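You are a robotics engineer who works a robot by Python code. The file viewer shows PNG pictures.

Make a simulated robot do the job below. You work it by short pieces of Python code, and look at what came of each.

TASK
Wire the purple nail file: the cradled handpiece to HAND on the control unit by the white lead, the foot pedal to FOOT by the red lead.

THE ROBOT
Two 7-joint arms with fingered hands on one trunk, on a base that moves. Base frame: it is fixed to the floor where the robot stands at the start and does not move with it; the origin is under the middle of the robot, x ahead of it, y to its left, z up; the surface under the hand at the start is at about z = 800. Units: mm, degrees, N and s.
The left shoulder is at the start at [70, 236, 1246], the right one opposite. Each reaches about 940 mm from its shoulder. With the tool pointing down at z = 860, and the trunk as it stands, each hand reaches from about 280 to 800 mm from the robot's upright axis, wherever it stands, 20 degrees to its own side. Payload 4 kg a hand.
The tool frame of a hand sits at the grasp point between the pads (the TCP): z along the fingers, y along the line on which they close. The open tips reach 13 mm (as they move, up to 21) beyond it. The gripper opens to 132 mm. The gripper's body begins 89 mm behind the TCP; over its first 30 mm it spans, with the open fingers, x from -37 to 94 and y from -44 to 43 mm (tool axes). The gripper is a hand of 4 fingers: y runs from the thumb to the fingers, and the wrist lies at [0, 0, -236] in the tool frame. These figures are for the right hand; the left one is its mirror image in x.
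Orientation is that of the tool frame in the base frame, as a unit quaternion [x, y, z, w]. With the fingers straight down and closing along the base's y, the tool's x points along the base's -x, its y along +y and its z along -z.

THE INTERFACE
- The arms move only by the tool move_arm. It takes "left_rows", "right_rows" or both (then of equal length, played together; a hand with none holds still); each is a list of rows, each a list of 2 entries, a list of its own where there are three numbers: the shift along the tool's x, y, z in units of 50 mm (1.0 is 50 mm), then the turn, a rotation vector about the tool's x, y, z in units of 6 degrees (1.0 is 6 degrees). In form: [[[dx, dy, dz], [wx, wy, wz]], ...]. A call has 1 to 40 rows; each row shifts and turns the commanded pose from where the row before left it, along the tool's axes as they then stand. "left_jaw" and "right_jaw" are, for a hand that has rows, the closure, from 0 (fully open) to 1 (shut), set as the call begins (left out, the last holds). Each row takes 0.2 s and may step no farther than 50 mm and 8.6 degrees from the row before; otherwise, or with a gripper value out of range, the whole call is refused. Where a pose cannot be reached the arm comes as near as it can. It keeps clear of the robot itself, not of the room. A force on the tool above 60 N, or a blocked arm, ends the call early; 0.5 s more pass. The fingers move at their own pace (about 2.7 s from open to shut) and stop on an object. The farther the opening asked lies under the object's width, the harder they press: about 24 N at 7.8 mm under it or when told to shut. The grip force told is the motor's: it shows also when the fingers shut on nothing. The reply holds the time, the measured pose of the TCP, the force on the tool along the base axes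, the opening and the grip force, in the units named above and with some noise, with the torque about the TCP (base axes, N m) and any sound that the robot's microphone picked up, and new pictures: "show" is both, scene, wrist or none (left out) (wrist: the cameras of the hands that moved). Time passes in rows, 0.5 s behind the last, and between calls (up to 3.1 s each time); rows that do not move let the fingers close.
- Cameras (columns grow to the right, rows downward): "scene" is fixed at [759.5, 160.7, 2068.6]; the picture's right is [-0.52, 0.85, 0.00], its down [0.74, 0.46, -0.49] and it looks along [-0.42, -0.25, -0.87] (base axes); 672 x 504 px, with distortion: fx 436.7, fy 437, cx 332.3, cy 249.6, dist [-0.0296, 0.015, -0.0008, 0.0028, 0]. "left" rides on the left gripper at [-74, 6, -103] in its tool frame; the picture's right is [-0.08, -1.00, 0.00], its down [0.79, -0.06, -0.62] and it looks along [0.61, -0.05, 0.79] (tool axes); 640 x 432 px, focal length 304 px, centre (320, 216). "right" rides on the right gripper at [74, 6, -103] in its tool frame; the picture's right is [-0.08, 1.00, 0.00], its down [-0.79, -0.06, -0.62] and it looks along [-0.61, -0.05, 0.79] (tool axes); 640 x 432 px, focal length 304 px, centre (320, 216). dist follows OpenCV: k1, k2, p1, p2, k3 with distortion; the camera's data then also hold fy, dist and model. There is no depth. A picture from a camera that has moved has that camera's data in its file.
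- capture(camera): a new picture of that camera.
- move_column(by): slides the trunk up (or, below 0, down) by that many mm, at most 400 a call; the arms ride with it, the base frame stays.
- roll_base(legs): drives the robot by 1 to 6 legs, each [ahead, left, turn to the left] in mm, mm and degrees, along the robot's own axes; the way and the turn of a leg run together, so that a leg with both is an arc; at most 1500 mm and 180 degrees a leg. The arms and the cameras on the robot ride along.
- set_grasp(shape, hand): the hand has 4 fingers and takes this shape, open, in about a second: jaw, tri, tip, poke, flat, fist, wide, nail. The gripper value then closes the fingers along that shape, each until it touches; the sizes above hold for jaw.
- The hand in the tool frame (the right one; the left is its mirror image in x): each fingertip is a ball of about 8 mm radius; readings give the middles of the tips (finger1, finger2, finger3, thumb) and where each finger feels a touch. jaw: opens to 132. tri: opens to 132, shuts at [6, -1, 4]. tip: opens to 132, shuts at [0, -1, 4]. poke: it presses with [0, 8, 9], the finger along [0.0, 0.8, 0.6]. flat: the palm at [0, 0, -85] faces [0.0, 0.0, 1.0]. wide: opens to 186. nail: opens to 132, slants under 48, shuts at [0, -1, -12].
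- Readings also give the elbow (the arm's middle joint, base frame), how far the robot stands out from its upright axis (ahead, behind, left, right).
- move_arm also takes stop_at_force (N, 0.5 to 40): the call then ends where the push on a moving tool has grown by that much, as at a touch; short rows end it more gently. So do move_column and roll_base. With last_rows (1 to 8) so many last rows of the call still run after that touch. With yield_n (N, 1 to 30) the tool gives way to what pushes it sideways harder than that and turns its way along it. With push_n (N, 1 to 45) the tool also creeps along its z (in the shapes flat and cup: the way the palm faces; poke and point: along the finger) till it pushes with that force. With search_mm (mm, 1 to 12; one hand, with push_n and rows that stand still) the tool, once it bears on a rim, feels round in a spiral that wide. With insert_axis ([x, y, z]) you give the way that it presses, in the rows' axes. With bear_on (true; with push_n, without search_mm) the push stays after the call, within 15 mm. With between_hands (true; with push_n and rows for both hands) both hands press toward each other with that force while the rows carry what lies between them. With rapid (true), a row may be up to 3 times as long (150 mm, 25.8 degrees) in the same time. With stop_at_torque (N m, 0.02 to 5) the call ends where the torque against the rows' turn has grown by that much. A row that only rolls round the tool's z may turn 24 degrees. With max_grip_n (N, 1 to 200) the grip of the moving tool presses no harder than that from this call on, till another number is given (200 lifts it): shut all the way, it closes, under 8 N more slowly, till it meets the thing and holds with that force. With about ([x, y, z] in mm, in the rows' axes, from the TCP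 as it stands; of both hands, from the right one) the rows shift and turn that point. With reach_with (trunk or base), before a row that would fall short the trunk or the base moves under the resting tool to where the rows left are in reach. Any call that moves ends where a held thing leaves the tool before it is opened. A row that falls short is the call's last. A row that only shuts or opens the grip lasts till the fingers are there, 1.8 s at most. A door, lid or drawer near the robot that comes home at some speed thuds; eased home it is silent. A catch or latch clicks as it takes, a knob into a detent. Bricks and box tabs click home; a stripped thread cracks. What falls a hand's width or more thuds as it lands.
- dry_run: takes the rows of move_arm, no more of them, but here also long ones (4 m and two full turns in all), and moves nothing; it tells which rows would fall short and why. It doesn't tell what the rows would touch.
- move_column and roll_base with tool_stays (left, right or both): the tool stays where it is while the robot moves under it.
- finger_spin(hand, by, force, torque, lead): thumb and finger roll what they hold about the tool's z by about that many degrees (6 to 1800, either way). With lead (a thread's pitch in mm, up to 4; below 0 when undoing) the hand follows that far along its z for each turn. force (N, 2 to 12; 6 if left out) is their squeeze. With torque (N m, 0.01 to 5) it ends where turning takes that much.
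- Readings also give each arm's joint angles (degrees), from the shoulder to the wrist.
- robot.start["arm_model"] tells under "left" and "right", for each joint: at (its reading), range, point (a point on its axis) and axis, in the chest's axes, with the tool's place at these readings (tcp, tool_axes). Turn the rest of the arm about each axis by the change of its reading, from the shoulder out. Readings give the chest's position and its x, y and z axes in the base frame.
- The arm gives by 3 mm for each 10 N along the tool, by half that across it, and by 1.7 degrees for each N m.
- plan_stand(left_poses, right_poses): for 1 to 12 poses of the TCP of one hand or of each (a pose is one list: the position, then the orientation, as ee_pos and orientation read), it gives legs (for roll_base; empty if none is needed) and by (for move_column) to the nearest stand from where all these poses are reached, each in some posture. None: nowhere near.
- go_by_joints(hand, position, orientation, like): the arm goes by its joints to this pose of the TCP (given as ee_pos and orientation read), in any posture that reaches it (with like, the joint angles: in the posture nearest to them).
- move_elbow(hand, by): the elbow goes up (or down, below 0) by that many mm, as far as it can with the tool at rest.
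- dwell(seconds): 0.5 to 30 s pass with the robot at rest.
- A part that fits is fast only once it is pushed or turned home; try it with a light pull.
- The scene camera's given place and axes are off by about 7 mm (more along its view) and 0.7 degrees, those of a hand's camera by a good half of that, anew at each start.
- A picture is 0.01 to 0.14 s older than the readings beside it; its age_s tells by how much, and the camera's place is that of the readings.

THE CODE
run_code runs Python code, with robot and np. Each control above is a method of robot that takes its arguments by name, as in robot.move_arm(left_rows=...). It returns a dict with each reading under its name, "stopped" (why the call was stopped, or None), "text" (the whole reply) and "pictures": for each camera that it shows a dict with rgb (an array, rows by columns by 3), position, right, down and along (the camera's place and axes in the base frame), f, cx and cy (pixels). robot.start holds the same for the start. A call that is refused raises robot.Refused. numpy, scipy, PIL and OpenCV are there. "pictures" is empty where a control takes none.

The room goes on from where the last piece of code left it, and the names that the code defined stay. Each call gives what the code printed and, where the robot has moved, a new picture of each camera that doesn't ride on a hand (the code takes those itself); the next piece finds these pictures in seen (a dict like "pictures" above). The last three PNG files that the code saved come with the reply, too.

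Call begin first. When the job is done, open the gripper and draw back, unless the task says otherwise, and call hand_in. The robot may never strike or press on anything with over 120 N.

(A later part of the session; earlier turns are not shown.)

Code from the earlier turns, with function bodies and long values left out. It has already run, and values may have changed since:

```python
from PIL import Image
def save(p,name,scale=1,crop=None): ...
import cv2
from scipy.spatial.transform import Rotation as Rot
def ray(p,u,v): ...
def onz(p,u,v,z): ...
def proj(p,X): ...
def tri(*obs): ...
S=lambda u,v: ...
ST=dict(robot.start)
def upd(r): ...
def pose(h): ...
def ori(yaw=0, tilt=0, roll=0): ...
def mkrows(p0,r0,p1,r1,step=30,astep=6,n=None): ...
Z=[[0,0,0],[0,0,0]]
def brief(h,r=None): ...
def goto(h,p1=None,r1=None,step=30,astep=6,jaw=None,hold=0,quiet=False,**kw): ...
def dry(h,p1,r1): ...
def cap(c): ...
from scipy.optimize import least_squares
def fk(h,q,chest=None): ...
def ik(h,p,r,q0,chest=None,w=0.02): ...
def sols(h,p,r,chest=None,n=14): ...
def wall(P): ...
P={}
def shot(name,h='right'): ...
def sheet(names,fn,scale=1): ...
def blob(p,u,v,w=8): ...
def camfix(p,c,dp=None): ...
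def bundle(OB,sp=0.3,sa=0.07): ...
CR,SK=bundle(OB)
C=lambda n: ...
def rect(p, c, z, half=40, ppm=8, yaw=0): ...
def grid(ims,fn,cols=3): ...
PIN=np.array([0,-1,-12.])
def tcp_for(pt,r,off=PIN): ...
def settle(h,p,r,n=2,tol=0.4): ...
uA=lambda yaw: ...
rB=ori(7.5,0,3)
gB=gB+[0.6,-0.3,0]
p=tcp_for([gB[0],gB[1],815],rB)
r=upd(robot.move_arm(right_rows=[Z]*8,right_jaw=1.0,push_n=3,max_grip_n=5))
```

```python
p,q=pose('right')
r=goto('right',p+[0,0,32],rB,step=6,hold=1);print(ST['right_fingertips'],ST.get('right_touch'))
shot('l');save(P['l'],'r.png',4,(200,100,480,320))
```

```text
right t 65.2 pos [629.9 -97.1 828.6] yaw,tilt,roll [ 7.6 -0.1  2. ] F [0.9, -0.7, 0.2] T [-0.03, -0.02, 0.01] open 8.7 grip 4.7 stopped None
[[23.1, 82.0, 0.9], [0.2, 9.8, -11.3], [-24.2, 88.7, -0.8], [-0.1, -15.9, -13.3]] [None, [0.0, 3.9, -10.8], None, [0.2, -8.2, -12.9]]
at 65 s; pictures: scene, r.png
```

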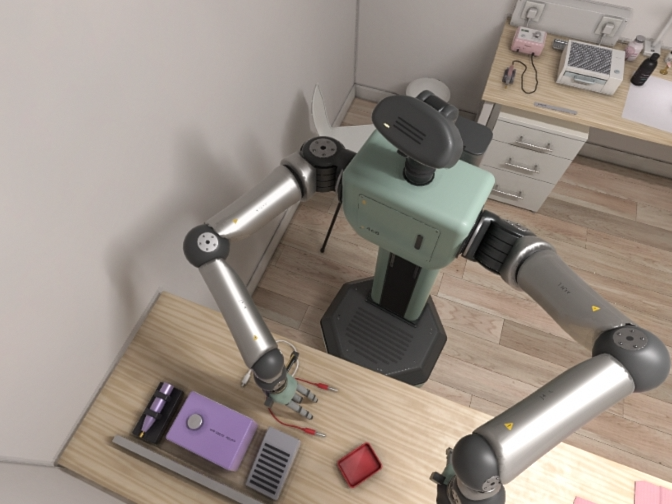

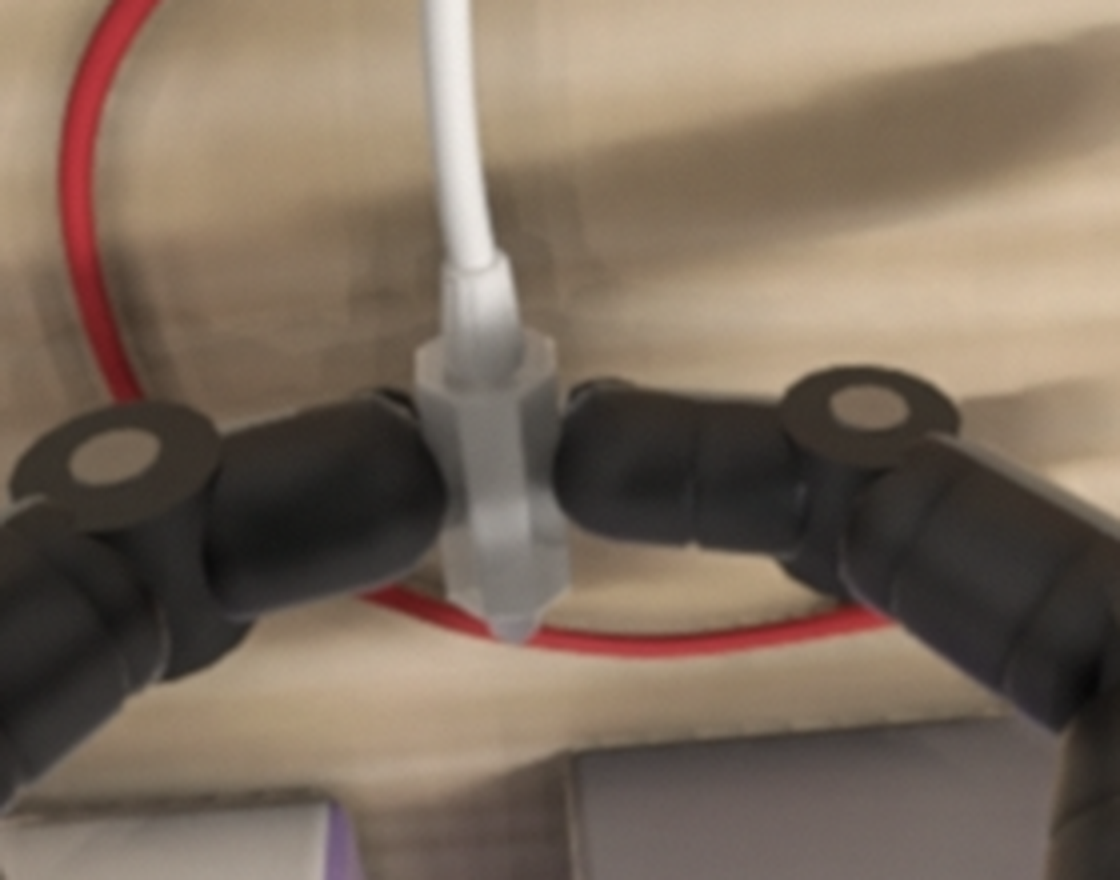

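```python
ims=[]
def zoom(p,box=(270,150,390,280),k=5): return np.array(Image.fromarray(p['rgb']).crop(box).resize(((box[2]-box[0])*k,(box[3]-box[1])*k),Image.BICUBIC))
for j,g in ((1.0,9),(1.0,14)):
    r=upd(robot.move_arm(right_rows=[Z]*4,right_jaw=j,max_grip_n=g));brief('right');print(ST['right_fingertips'],ST.get('right_touch'))
    ims.append(zoom(shot('l%d'%g)))
grid([zoom(P['l'])]+ims,'A.png',3)
for roll in (40,50):
    q,e,m,el=ik('right',np.array([715,-200,830.]),ori(8,0,roll),np.array(ST['right_joint angles']));print(roll,q,e,m,el,wall(el))
print(dry('right',[660,-195,840],ori(8,0,48)))
```

```text
right t 66.3 pos [629.8 -97.  828.4] yaw,tilt,roll [ 7.6 -0.1  2. ] F [0.1, -0.6, 0.1] T [-0.01, 0.02, -0.03] open 7.8 grip 8.9 stopped None
[[23.0, 78.2, 4.0], [0.2, 9.8, -11.3], [-22.5, 81.7, 2.2], [-0.1, -15.9, -13.3]] [None, [-0.7, 3.8, -11.3], None, [0.0, -9.1, -12.5]]
right t 67.2 pos [629.8 -97.1 828.4] yaw,tilt,roll [ 7.6 -0.1  2. ] F [0.0, -0.2, 0.2] T [0.03, 0.01, -0.02] open 6.6 grip 14.1 stopped None
[[22.6, 77.8, 2.3], [0.2, 9.8, -11.3], [-22.7, 78.0, 4.1], [-0.1, -15.1, -13.3]] [None, [-0.3, 5.2, -11.9], None, [-0.2, -8.7, -11.9]]
40 [  81.    34.8 -106.6   55.2  -54.2   44.2   21.4] 0.0005055681659622577 29.83452759234047 [ 460.9 -413.8 1188.9] 202.4468289755523
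50 [  77.9   33.1 -108.3   47.   -49.9   57.8   18.9] 0.000692307456194659 34.066085413881815 [ 461.7 -405.2 1171. ] 210.84122527740345
every row is in reach
right fingertips at the last pose, as now bent (base frame): [[629.0, -145.0, 895.0], [660.0, -197.0, 854.0], [675.0, -137.0, 895.0], [663.0, -215.0, 837.0]]
at 67 s; pictures: scene, A.png
```

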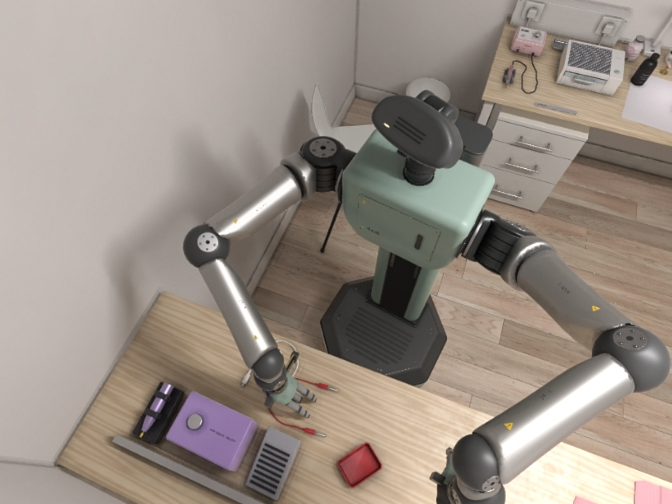

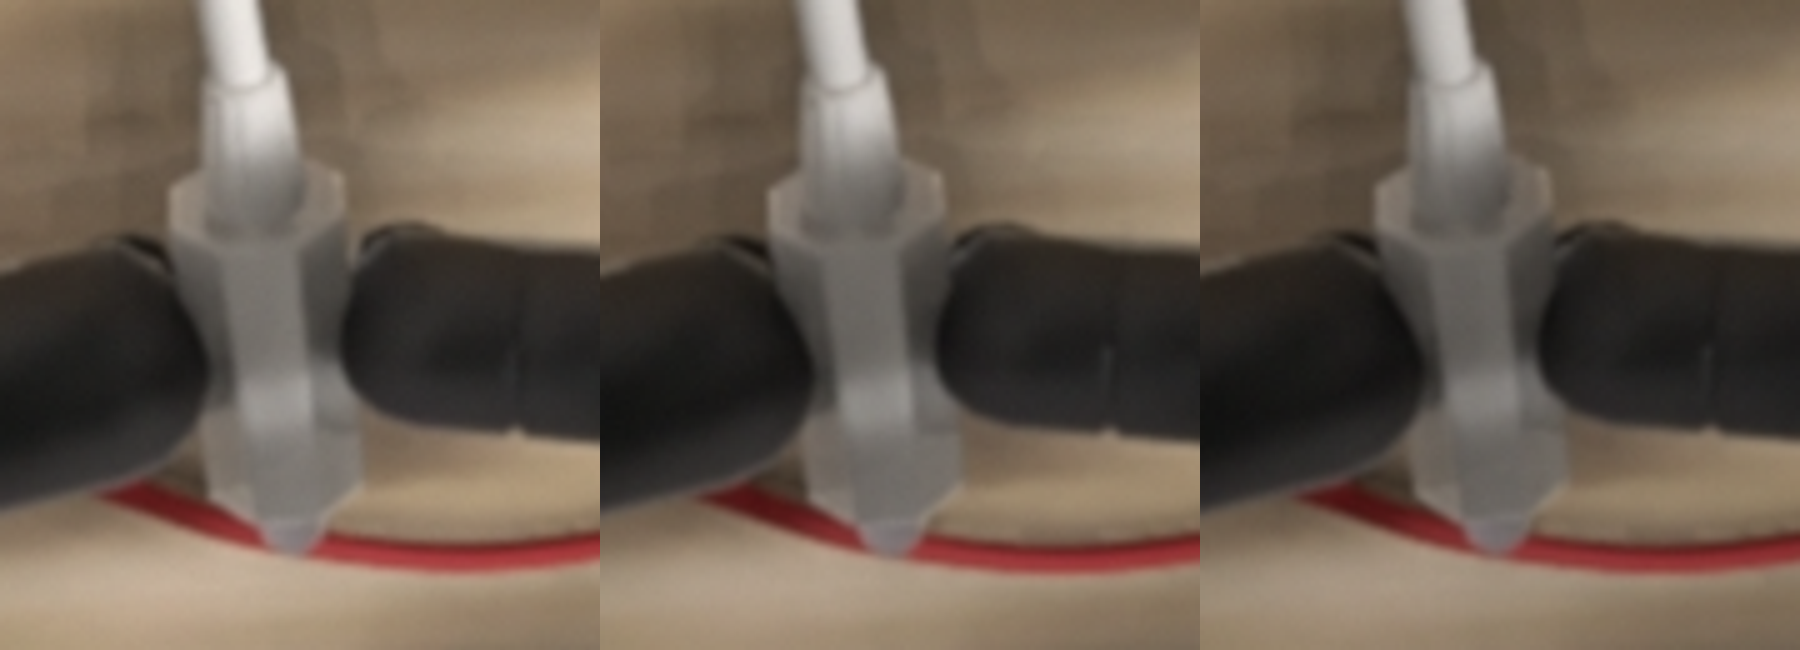

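```python
def toolcam(p,c=None):
    q=camfix(p,CR if c is None else c);t,r=p['tcp'];ri=r.inv();o=dict(q)
    o.update(position=ri.apply(q['position']-t),right=ri.apply(q['right']),down=ri.apply(q['down']),along=ri.apply(q['along']));return o
TCs=[toolcam(P[n]) for n in 'bcdefghijkl']
TC=dict(TCs[0])
for k in ('position','right','down','along'): TC[k]=np.mean([t[k] for t in TCs],0);print(k,np.round(TC[k],4).tolist(),np.round(np.std([t[k] for t in TCs],0),4).tolist())
def onx(p,u,v,x):
    o,d=ray(p,u,v);return o+d*(x-o[0])/d[0]
for n,uv,x in (('th1',(456,428),10),('th2',(268,548),13),('f1',(834,403),9),('f2',(1022,508),10),('thtip',(580,440),0),('ftip',(718,432),0)):
    print(n,onx(TC,uv[0]/2,uv[1]/2,x))
def plugpts(c,ax,yv,Lf=18.5,Lb=9.5,Rr=6.5,pin=9.5,pr=2.75):
    ax=ax/np.linalg.norm(ax);y=yv-ax*(yv@ax);y/=np.linalg.norm(y);z=np.cross(ax,y)
    ring=lambda s,R,n:[c+ax*s+R*(np.cos(a)*y+np.sin(a)*z) for a in (np.arange(n+1)+.5)*2*np.pi/n]
    Rv=Rr/np.cos(np.pi/8)
    return [ring(Lf,Rv,8),ring(-Lb,Rv,8),ring(Lf+pin,pr,12),[c-ax*(Lb+9),c+ax*(Lf+pin)]]
def overlay(p,cam,lines,box=(270,150,390,280),k=5,col=(0,255,0)):
    im=np.ascontiguousarray(zoom(p,box,k))
    for L in lines:
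        pts=np.array([(proj(cam,X)+.5-np.array(box[:2]))*k-.5 for X in L])
        cv2.polylines(im,[np.round(pts).astype('int32')],False,col,1)
    return im
Y=np.array([0,1.,0])
grid([overlay(P['l14'],TC,plugpts(np.array([0,-2.2,z]),np.array([-1.,0,0]),Y),k=6) for z in (-8.5,-10)],'A.png',2)
```

```text
position [74.0534, 2.9119, -104.348] [0.4615, 0.4115, 0.7395]
right [-0.0847, 0.9964, 0.0033] [0.0011, 0.0001, 0.0012]
down [-0.784, -0.0646, -0.6174] [0.0008, 0.0011, 0.0011]
along [-0.615, -0.0549, 0.7866] [0.0011, 0.0013, 0.0009]
th1 [ 10.  -36.1 -17.8]
th2 [ 13.  -55.1 -47.2]
f1 [  9.   31.5 -16.4]
f2 [ 10.   50.  -44.9]
thtip [  0.  -15.6 -10.9]
ftip [  0.   11.5 -11.2]
at 67 s; pictures: A.png
```

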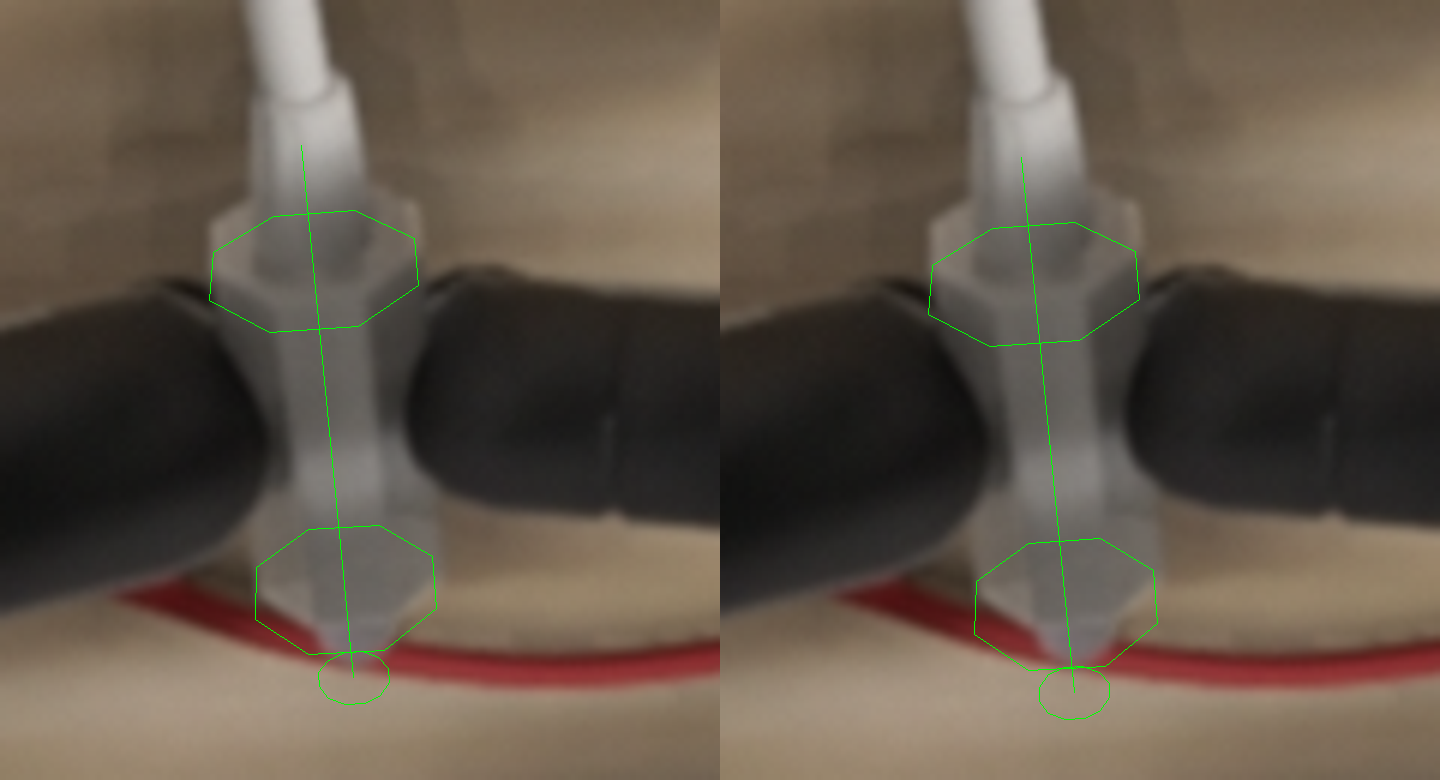

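```python
for t in TCs: print(t['position'])
PL=np.array([0,-2.3,-8.])
r50=ori(8.1,0,50)
u=uA(8.1);lat=uA(98.1)
p,q=pose('right')
goto('right',tcp_for([632,-105,865],rB,PL),rB,step=10);print(ST['right_fingertips'])
goto('right',tcp_for(SK['HAND']-u*75+[0,0,20],r50,PL),r50,step=10,astep=4,hold=3);print(ST['right_fingertips'],ST['right_touch'],ST['right_joint angles'],ST['right_elbow'])
shot('m');save(P['m'],'r.png',2)
print(dry('left',[631,-40,905],ori(115,-30)))
```

```text
[  75.     2.9 -105.4]
[  74.1    3.1 -103.9]
[  74.4    3.6 -104.5]
[  73.5    3.1 -104.8]
[  74.3    2.  -104.1]
[  73.3    2.5 -102.7]
[  74.2    3.1 -104. ]
[  74.     3.2 -104.8]
[  73.6    2.9 -105. ]
[  74.2    2.6 -103.7]
[  73.9    3.1 -105. ]
right t 68.2 pos [ 631.6 -102.4  856.9] yaw,tilt,roll [ 7.7 -0.   3. ] F [-0.7, 0.3, 0.5] T [-0.01, 0.01, -0.01] open 6.6 grip 14.0 stopped None
[[22.6, 77.8, 2.3], [0.2, 9.8, -11.3], [-22.7, 78.0, 4.1], [-0.1, -15.1, -13.3]]
right t 71.4 pos [ 661.2 -194.3  855.1] yaw,tilt,roll [ 8.2  0.1 50.6] F [-0.1, -0.2, 0.4] T [-0.01, -0.06, 0.01] open 6.5 grip 13.4 stopped None
[[22.6, 77.8, 2.3], [0.2, 9.8, -11.3], [-22.7, 78.0, 4.1], [-0.1, -15.1, -13.3]] [None, [0.2, 5.1, -11.0], None, [-0.8, -7.7, -12.1]] [83.9, 47.7, -112.0, 75.3, -38.2, 48.1, 33.0] [417.3, -480.2, 1204.5]
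every row is in reach
left fingertips at the last pose, as now bent (base frame): [[557.0, -55.0, 889.0], [566.0, -73.0, 901.0], [574.0, -91.0, 912.0], [701.0, -10.0, 902.0]]
at 71 s; pictures: scene, r.png
```

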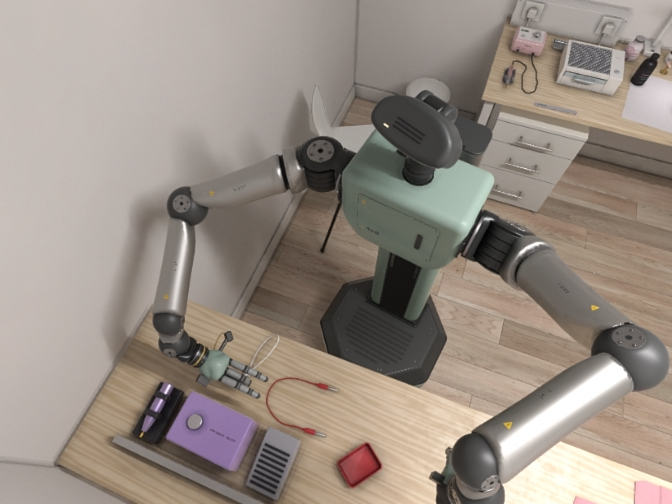

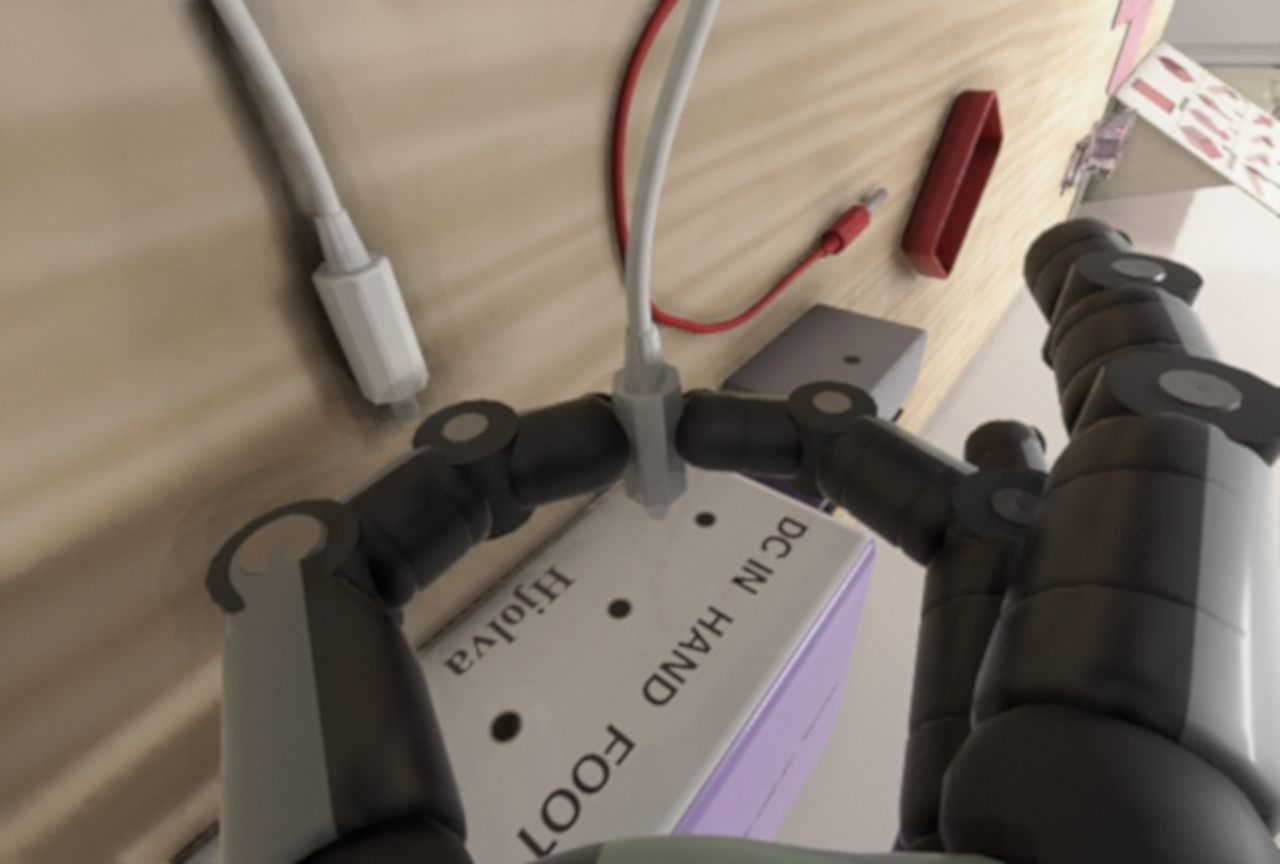

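```python
goto('left',[600,60,960],ori(135,-20),step=25,astep=4,hold=3);shot('La','left');print(ST['left_joint angles'],ST['left_elbow']);brief('right')
goto('left',[620,-20,910],ori(115,-30),step=15,astep=4,hold=3);shot('Lb','left');print(ST['left_joint angles'],ST['left_elbow']);brief('right')
save(P['La'],'A.png',2);save(P['Lb'],'B.png',2)
```

```text
left t 75.5 pos [602.3  61.8 959.6] yaw,tilt,roll [135.2 -20.    0.2] F [0.0, 0.4, -1.4] T [0.0, 0.0, -0.04] open 131.8 grip 0.0 stopped None
[110.7, 33.6, -113.9, 118.7, -55.3, -3.2, 38.5] [447.9, 396.6, 1342.0]
right t 75.5 pos [ 661.2 -194.6  855.1] yaw,tilt,roll [ 8.2  0.1 50.6] F [0.4, -0.7, -0.5] T [0.0, -0.03, 0.03] open 6.5 grip 14.5 stopped None
left t 77.5 pos [618.  -20.2 908.6] yaw,tilt,roll [114.8 -29.7   0.1] F [0.9, 0.2, 0.9] T [0.01, -0.02, -0.03] open 131.8 grip 0.0 stopped None
[100.1, 28.8, -115.2, 110.0, -39.0, -5.6, 12.8] [473.1, 371.0, 1288.2]
right t 77.5 pos [ 661.2 -194.6  855.1] yaw,tilt,roll [ 8.2  0.1 50.6] F [-0.3, -0.8, 0.4] T [0.0, 0.0, -0.04] open 6.5 grip 13.9 stopped None
at 78 s; pictures: scene, A.png, B.png
```

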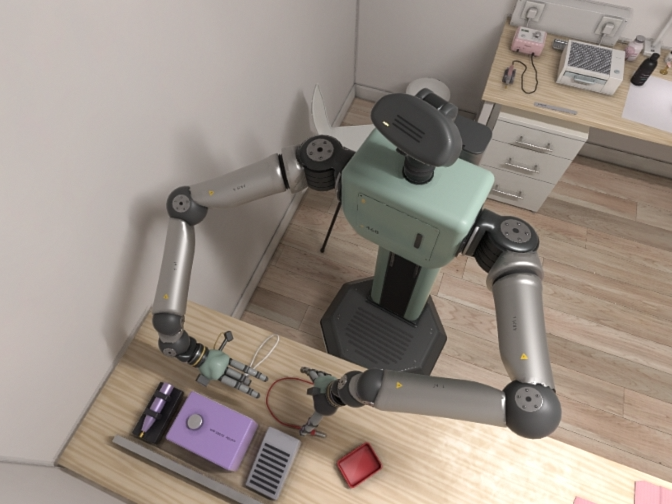

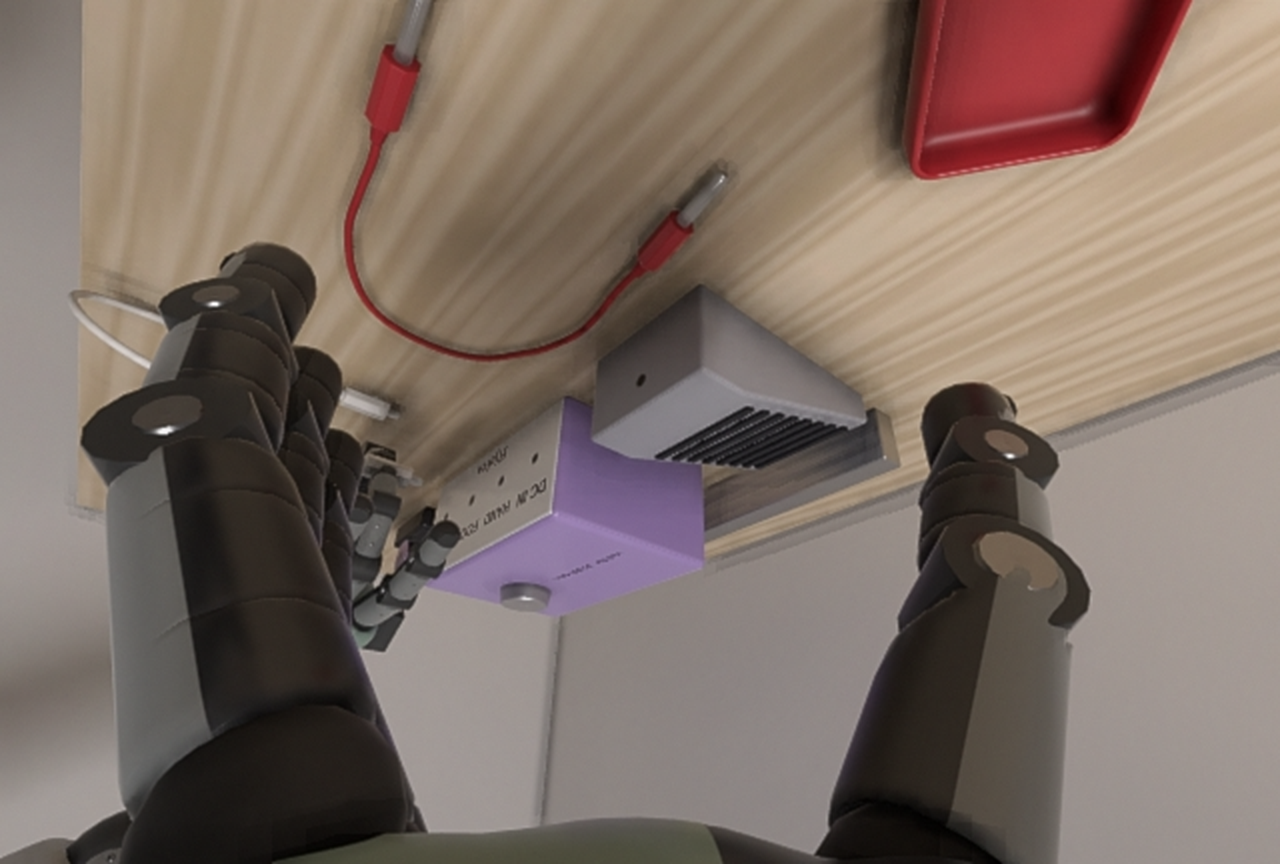

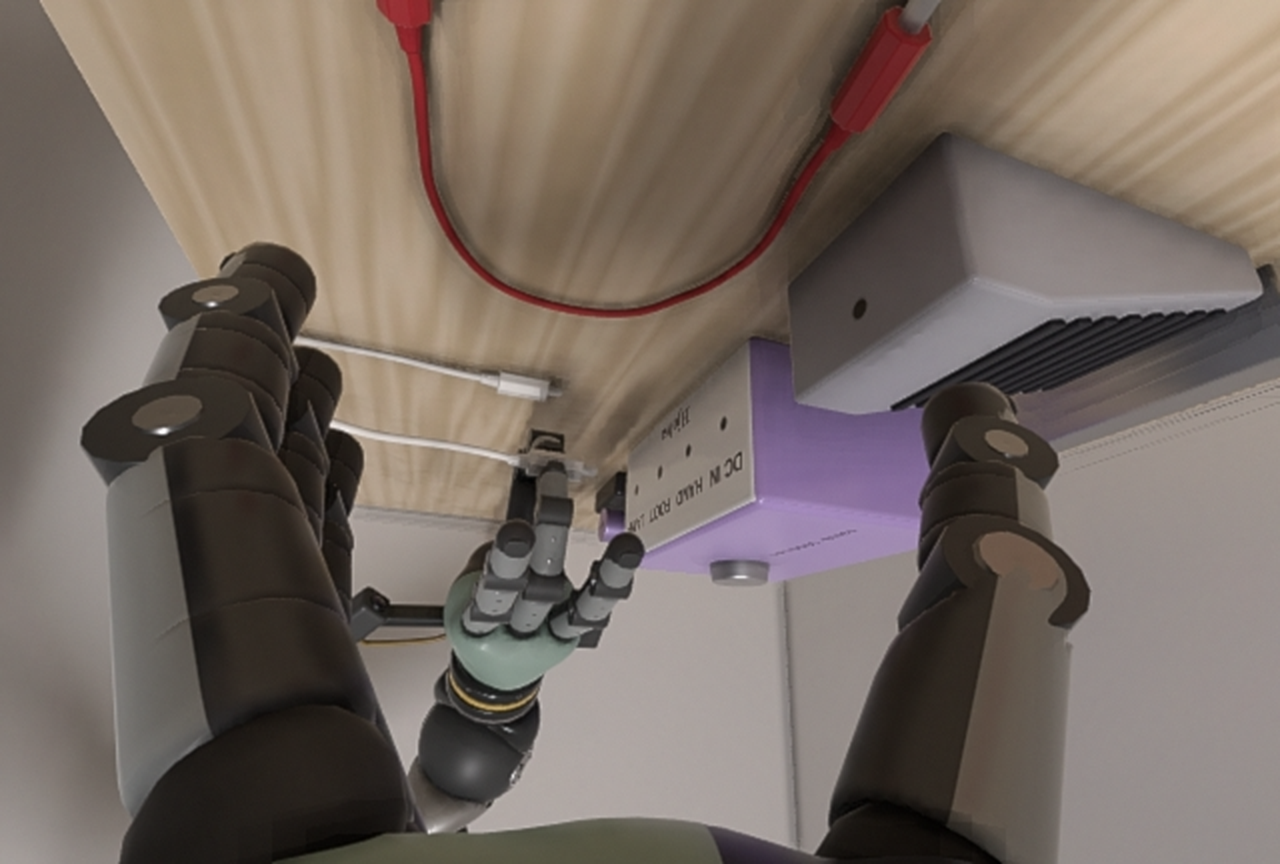

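```python
def fitcam(p,obs,c0=np.zeros(6),sp=3,sa=.5):
    def f(c):
        q=camfix(p,c);return np.r_[np.concatenate([(proj(q,X)-uv)/.3 for X,uv in obs]),(c-c0)[:3]/sp,(c-c0)[3:]/sa]
    o=least_squares(f,c0);return o.x,np.round(o.fun[:2*len(obs)]*.3,2)
OL={'La':dict(PED=(320.5,190),DC=(267.5,229),HAND=(250.5,240.5),FOOT=(236,250)),'Lb':dict(PED=(430,154),DC=(362,212),HAND=(344,225.5),FOOT=(330,236),LAMP=(318,245))}
obsL=[(n,k,blob(P[n],*uv,w=(7 if k=='PED' else 4))) for n in OL for k,uv in OL[n].items()]
def f(c): return np.r_[np.concatenate([(proj(camfix(P[n],c),SK[k])-b)/.3 for n,k,b in obsL]),c[:3]/3,c[3:]/.5]
o=least_squares(f,np.zeros(6));CL=o.x;print(np.round(CL,2).tolist(),np.round(o.fun*.3,2).tolist())
r53=ori(8.1,0,53)
p=tcp_for(SK['HAND']-u*40,r53,PL)
goto('right',p-u*10+[0,0,5],r53,step=8,astep=3,stop_at_force=4)
goto('right',p,r53,step=4,astep=3,stop_at_force=4,hold=2);settle('right',p,r53);print(ST['right_touch'])
shot('n');shot('Ln','left')
def heldlines(c,ax,yv,**kw):
    t,r=pose('right');return [[t+r.apply(X) for X in L] for L in plugpts(np.array(c,float),np.array(ax,float),np.array(yv,float),**kw)]
def mark(X,d=2): return [[X-u*12,X],[X-[0,0,d],X+[0,0,d]],[X-lat*d,X+lat*d]]
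Ls=heldlines(PL,[-1,0,0],Y)
A=overlay(P['Ln'],camfix(P['Ln'],CL),Ls+mark(SK['HAND']),(280,180,400,300),7)
B=overlay(P['n'],C('n'),Ls+mark(SK['HAND']),(270,170,390,290),7)
grid([A,B],'A.png',2);grid([zoom(P['Ln'],(280,180,400,300),7),zoom(P['n'],(270,170,390,290),7)],'B.png',2)
```

```text
[2.65, -0.98, -7.16, -0.16, -0.27, 0.64] [-0.1, -0.16, -0.0, -0.06, 0.03, -0.03, 0.04, -0.0, 0.12, -0.01, -0.03, 0.03, 0.04, -0.01, -0.08, 0.2, -0.06, 0.07, 0.26, -0.1, -0.72, -0.1, -0.16, 0.38]
right t 79.2 pos [ 687.5 -190.   842.1] yaw,tilt,roll [ 8.   0.2 52.6] F [1.2, 1.1, 0.2] T [0.03, 0.01, -0.02] open 6.5 grip 14.4 stopped None
right t 80.8 pos [ 699.5 -188.5  837.9] yaw,tilt,roll [ 7.8 -0.1 53. ] F [-0.1, 0.0, 0.0] T [0.0, 0.0, 0.03] open 6.5 grip 13.8 stopped None
right t 82.0 pos [ 696.8 -186.6  838.2] yaw,tilt,roll [ 8.4 -0.1 53.2] F [-0.4, 0.0, 0.9] T [-0.01, -0.01, 0.0] open 6.5 grip 14.1 stopped None
[None, [-0.2, 5.0, -10.7], None, [-0.6, -8.4, -12.2]]
at 82 s; pictures: scene, A.png, B.png
```

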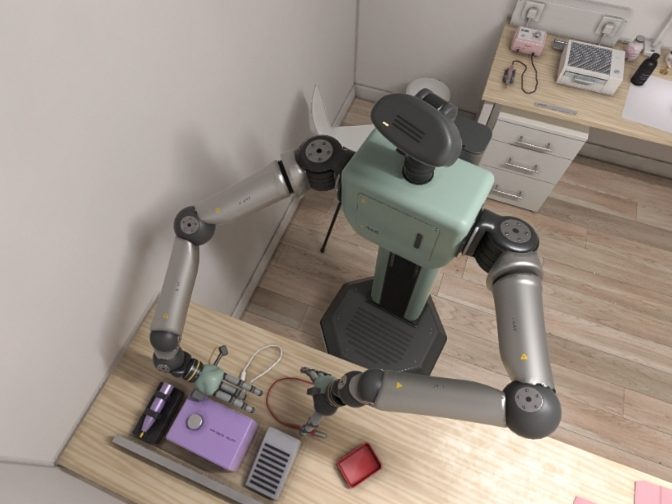

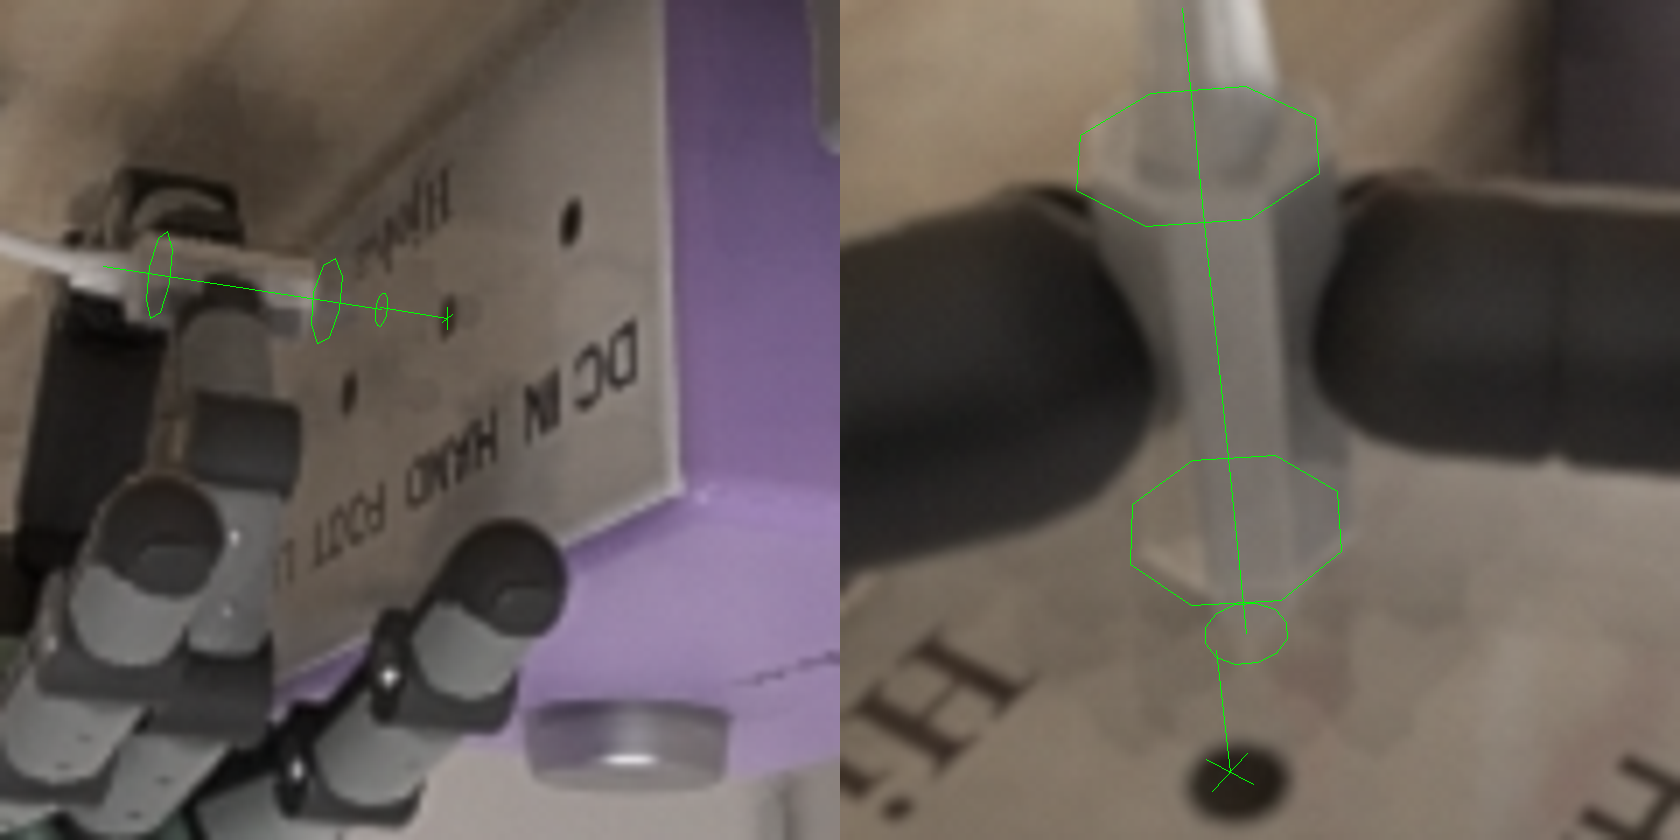

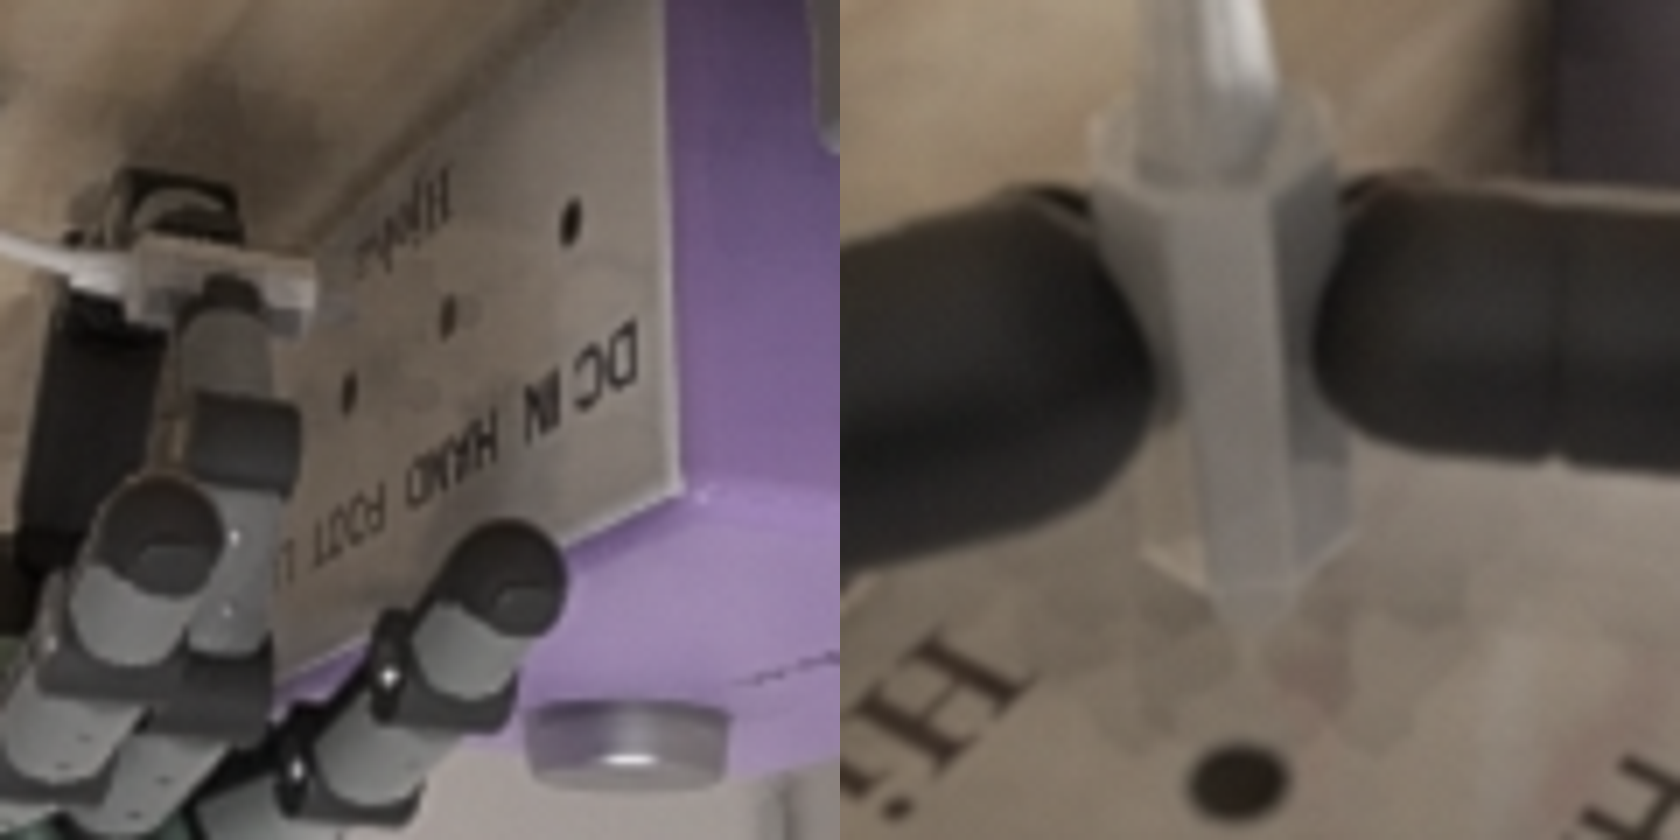

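```python
def unz(x,y,box,k,off=0): return np.array([(x-off+.5)/k-.5+box[0],(y+.5)/k-.5+box[1]])
def anchored(p,c,keys,w=8):
    q=camfix(p,c);obs=[]
    for k in keys:
        uv=proj(q,SK[k]);obs.append((SK[k],np.array(blob(p,*uv,w=w))))
    c2,res=fitcam(p,obs,c,sp=0.7,sa=0.12);print('anchor res',res.tolist(),np.round(c2-c,2).tolist())
    return camfix(p,c2)
def fitplug(camR,obsR,camL,obsL,g0,ax0,y0,L=28,Rr=6.5,pin=9.5):
    # g = centre of the front shoulder
    def model(x):
        R=Rot.from_rotvec(np.radians(x[3:6]));g=g0+x[:3];ax=R.apply(ax0);y=R.apply(y0);z=np.cross(ax,y);return g,ax,y,z
    def pt(x,key):
        g,ax,y,z=model(x);s={'f':0,'b':-x[6],'t':pin}[key[0]]
        if len(key)==1: return g+ax*s
        a=(int(key[1])+.5)*np.pi/4;return g+ax*s+x[7]/np.cos(np.pi/8)*(np.cos(a)*y+np.sin(a)*z)
    def f(x):
        r=[(proj(camR,pt(x,k))-uv)/.5 for k,uv in obsR.items()]+[(proj(camL,pt(x,k))-uv)/.4 for k,uv in obsL.items()]
        return np.r_[np.concatenate(r),x[3:6]/8,(x[6]-L)/1,(x[7]-Rr)/.3]
    o=least_squares(f,np.r_[np.zeros(6),L,Rr]);sd=np.sqrt(np.diag(np.linalg.inv(o.jac.T@o.jac)))
    print('fit',np.round(o.x,2).tolist(),'sd',np.round(sd,2).tolist(),'rms',np.sqrt(np.mean(o.fun**2)).round(2));return model(o.x)
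bR=(270,170);bL=(280,180)
oR={k:unz(*v,bR,7,840) for k,v in dict(b0=(1337,155),b1=(1268,195),b2=(1163,198),b3=(1090,170),b4=(1090,122),b7=(1332,105),f0=(1351,540),f1=(1293,587),f2=(1208,591),f3=(1141,552)).items()}
oL={k:unz(*v,bL,7) for k,v in dict(b=(137,280),f=(310,297)).items()}
cR=anchored(P['n'],CR,['HAND'],12);cL=anchored(P['Ln'],CL,['HAND','DC','FOOT'],4)
t,r=pose('right')
g,ax,y,z=fitplug(cR,oR,cL,oL,t+r.apply([-16,-2.3,-8]),r.apply([-1,0,0]),r.apply(Y))
B3=np.array([u,lat,[0,0,1]])
print('shoulder rel socket',B3@(g-SK['HAND']),'axis',np.round(B3@ax,3).tolist(),'tool',r.inv().apply(g-t),np.round(r.inv().apply(ax),3).tolist(),'target was',p,'is',t)
```

```text
anchor res [-0.05, -0.05] [-0.52, -0.58, 0.13, 0.05, -0.04, 0.01]
anchor res [0.03, 0.01, 0.05, -0.06, -0.09, 0.08] [-0.02, 0.07, -0.06, -0.02, -0.02, 0.0]
fit [-0.26, -0.72, 0.74, -1.2, 0.35, -0.21, 27.84, 6.35] sd [0.25, 0.29, 0.22, 0.83, 0.52, 0.64, 0.31, 0.07] rms 0.95
shoulder rel socket [-24.9   1.1   1.8] axis [1.0, 0.002, -0.012] tool [-15.6  -2.1  -9. ] [-1.0, -0.01, 0.002] target was [ 697.6 -188.2  837. ] is [ 696.8 -186.6  838.2]
at 82 s; pictures: none, as the robot has not moved
```

```python
def rel(h,d=(0,0,0),rv=(0,0,0),about=None,n=None,step=3,astep=2,hold=0,jaw=None,quiet=False,**kw):
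    # d, rv (deg) in base axes; about: point in tool frame that stays (apart from d)
    p0,r0=pose(h);r1=Rot.from_rotvec(np.radians(rv))*r0;p1=p0+np.array(d,float)
    if about is not None: p1=p1+r0.apply(about)-r1.apply(about)
    a={h+'_rows':mkrows(p0,r0,p1,r1,step,astep,n)+[Z]*hold}
    if jaw is not None: a[h+'_jaw']=jaw
    r=upd(robot.move_arm(**a,**kw))
    if not quiet: brief(h)
    return r
GS=np.array([-15.6,-2.1,-9.0])
def where(key):
    t,r=pose('right');e=B3@(t+r.apply(GS)-SK[key]);print('shoulder rel',key,e,'axis',np.round(B3@r.apply(AX),3).tolist());return e
AX=np.array([-1.0,-0.01,0.002])
rel('right',u*11-lat*1.1+[0,0,-1.7],u*3,about=GS,hold=2,stop_at_force=3);where('HAND');print(ST['right_touch'])
def both(key,kR=7,name='n'):
    shot(name);shot('L'+name,'left')
    t,r=pose('right');cR=camfix(P[name],CR);cL=camfix(P['L'+name],CL)
    a=proj(cL,SK[key]).astype(int);boxL=(a[0]-70,a[1]-50,a[0]+50,a[1]+70)
    grid([zoom(P['L'+name],boxL,7),zoom(P[name],(270,170,390,290),7)],'B.png',2);print('boxL',boxL)
both('HAND')
```

```text
right t 83.8 pos [ 705.7 -186.6  837. ] yaw,tilt,roll [ 8.   0.7 55.4] F [-1.2, -1.0, 0.2] T [-0.01, -0.12, -0.14] open 6.5 grip 13.7 stopped stopped in row 5 (right hand): the force on the tool changed by as much as was asked; the commanded pose now lies on the row's line, as far along as the tool got
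shoulder rel HAND [-16.2  -0.4   0.6] axis [1.0, -0.005, 0.003]
[None, [-0.4, 5.1, -11.4], None, [0.3, -8.2, -11.5]]
boxL (np.int64(273), np.int64(174), np.int64(393), np.int64(294))
at 84 s; pictures: scene, B.png
```

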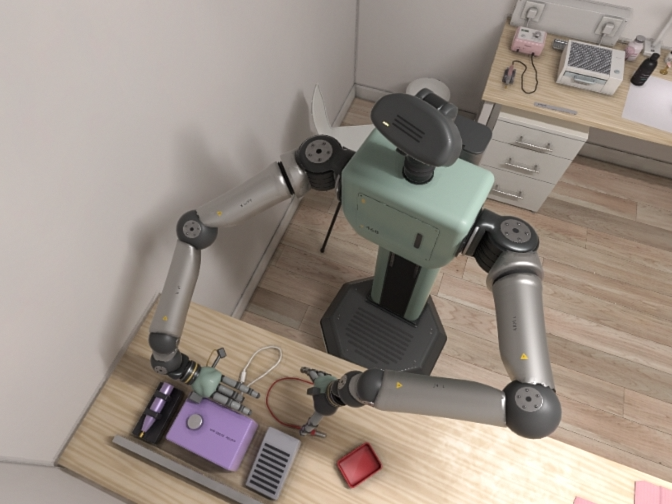

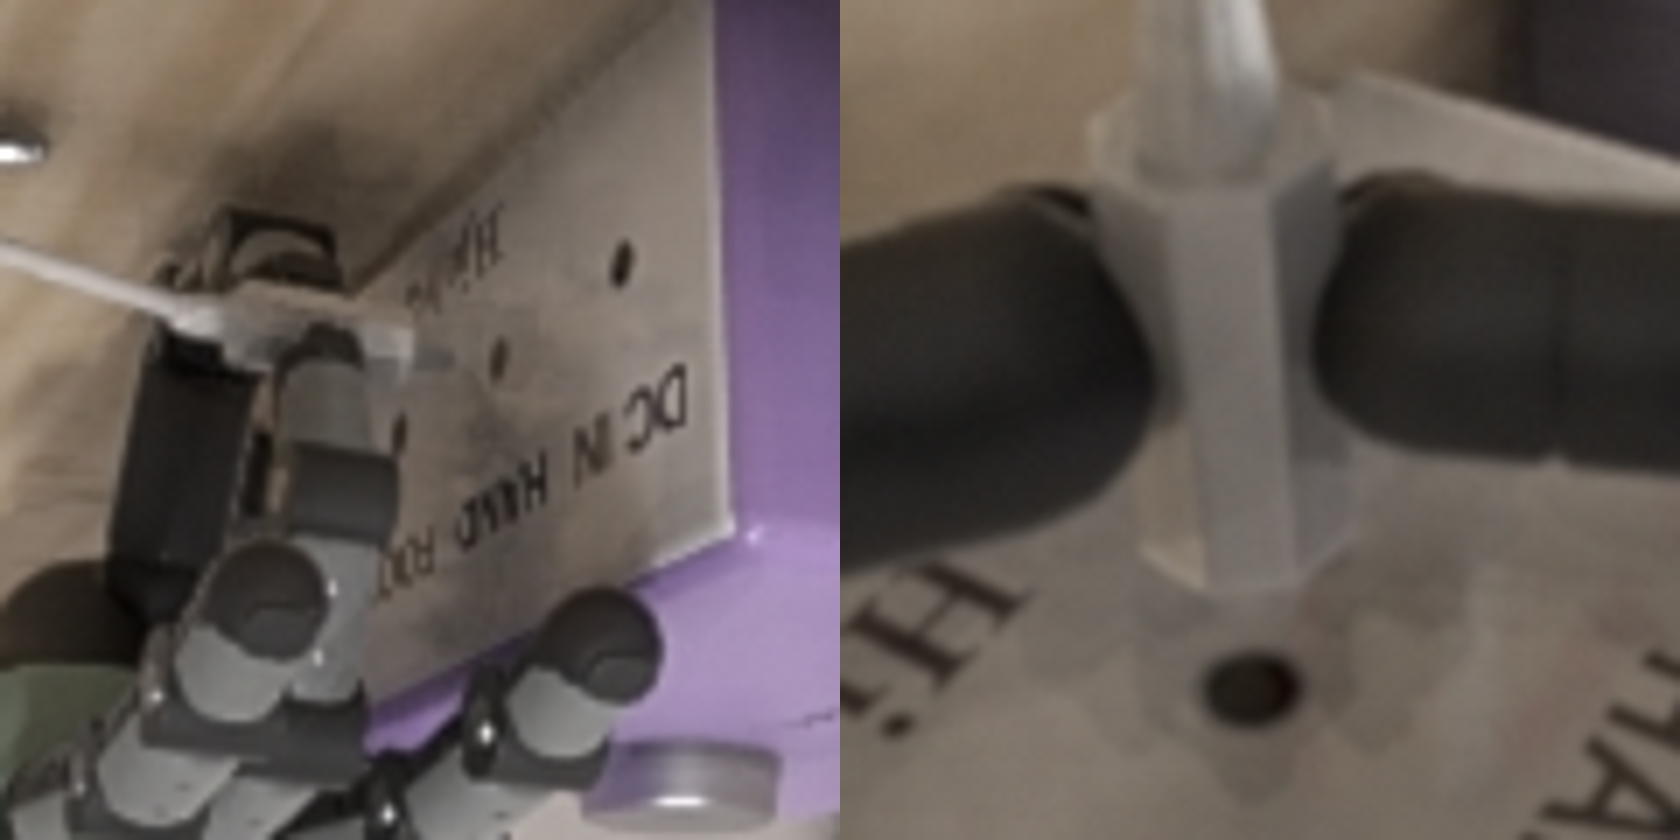

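```python
rel('right',-u*35+[0,0,12],step=6)
goto('left',[600,170,960],ori(115,-30),step=20)
r10=ori(7.5,0,11)
PL=np.array([0,-2.1,-9.])
goto('right',tcp_for([640,-105,862],r10,PL),r10,step=10,astep=4)
goto('right',tcp_for([632,-98,815],r10,PL),r10,step=8,stop_at_force=3)
r=rel('right',[0,0,-10],step=1.2,stop_at_force=1.5);print(ST['right_touch'],ST['right_fingertips'])
t,q=pose('right');print(t+q.apply(PL))
save(shot('o'),'r.png',2)
```

```text
right t 85.8 pos [ 671.4 -190.6  850.1] yaw,tilt,roll [ 8.1  0.5 55.4] F [0.9, -0.9, 0.2] T [0.02, -0.02, 0.02] open 6.5 grip 14.2 stopped None
left t 88.8 pos [598.4 169.9 961.8] yaw,tilt,roll [115.4 -29.8   0.1] F [-0.1, 0.6, -0.2] T [0.05, 0.01, -0.05] open 131.8 grip 0.0 stopped None
right t 92.2 pos [ 640.2 -102.4  852.7] yaw,tilt,roll [ 7.5  0.  10.6] F [-0.3, 0.5, 0.1] T [-0.01, -0.01, 0.01] open 6.5 grip 14.3 stopped None
right t 94.6 pos [631.3 -93.6 806.2] yaw,tilt,roll [ 7.5  0.2 11.1] F [0.6, -0.8, -0.1] T [-0.02, 0.01, -0.02] open 6.5 grip 13.7 stopped None
right t 96.8 pos [632.9 -92.7 799.9] yaw,tilt,roll [ 7.4  0.1 11.1] F [-0.2, -0.7, -0.2] T [0.01, 0.0, 0.01] open 6.5 grip 13.4 stopped stopped in row 8 (right hand): the force on the tool changed by as much as was asked; the commanded pose now lies on the row's line, as far along as the tool got
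[None, [-0.3, 4.9, -10.5], None, [-0.3, -7.4, -12.1]] [[22.6, 77.8, 2.3], [0.2, 9.8, -11.3], [-22.7, 78.0, 4.1], [-0.1, -15.1, -13.3]]
[633.4 -96.5 808.3]
at 97 s; pictures: scene, r.png
```

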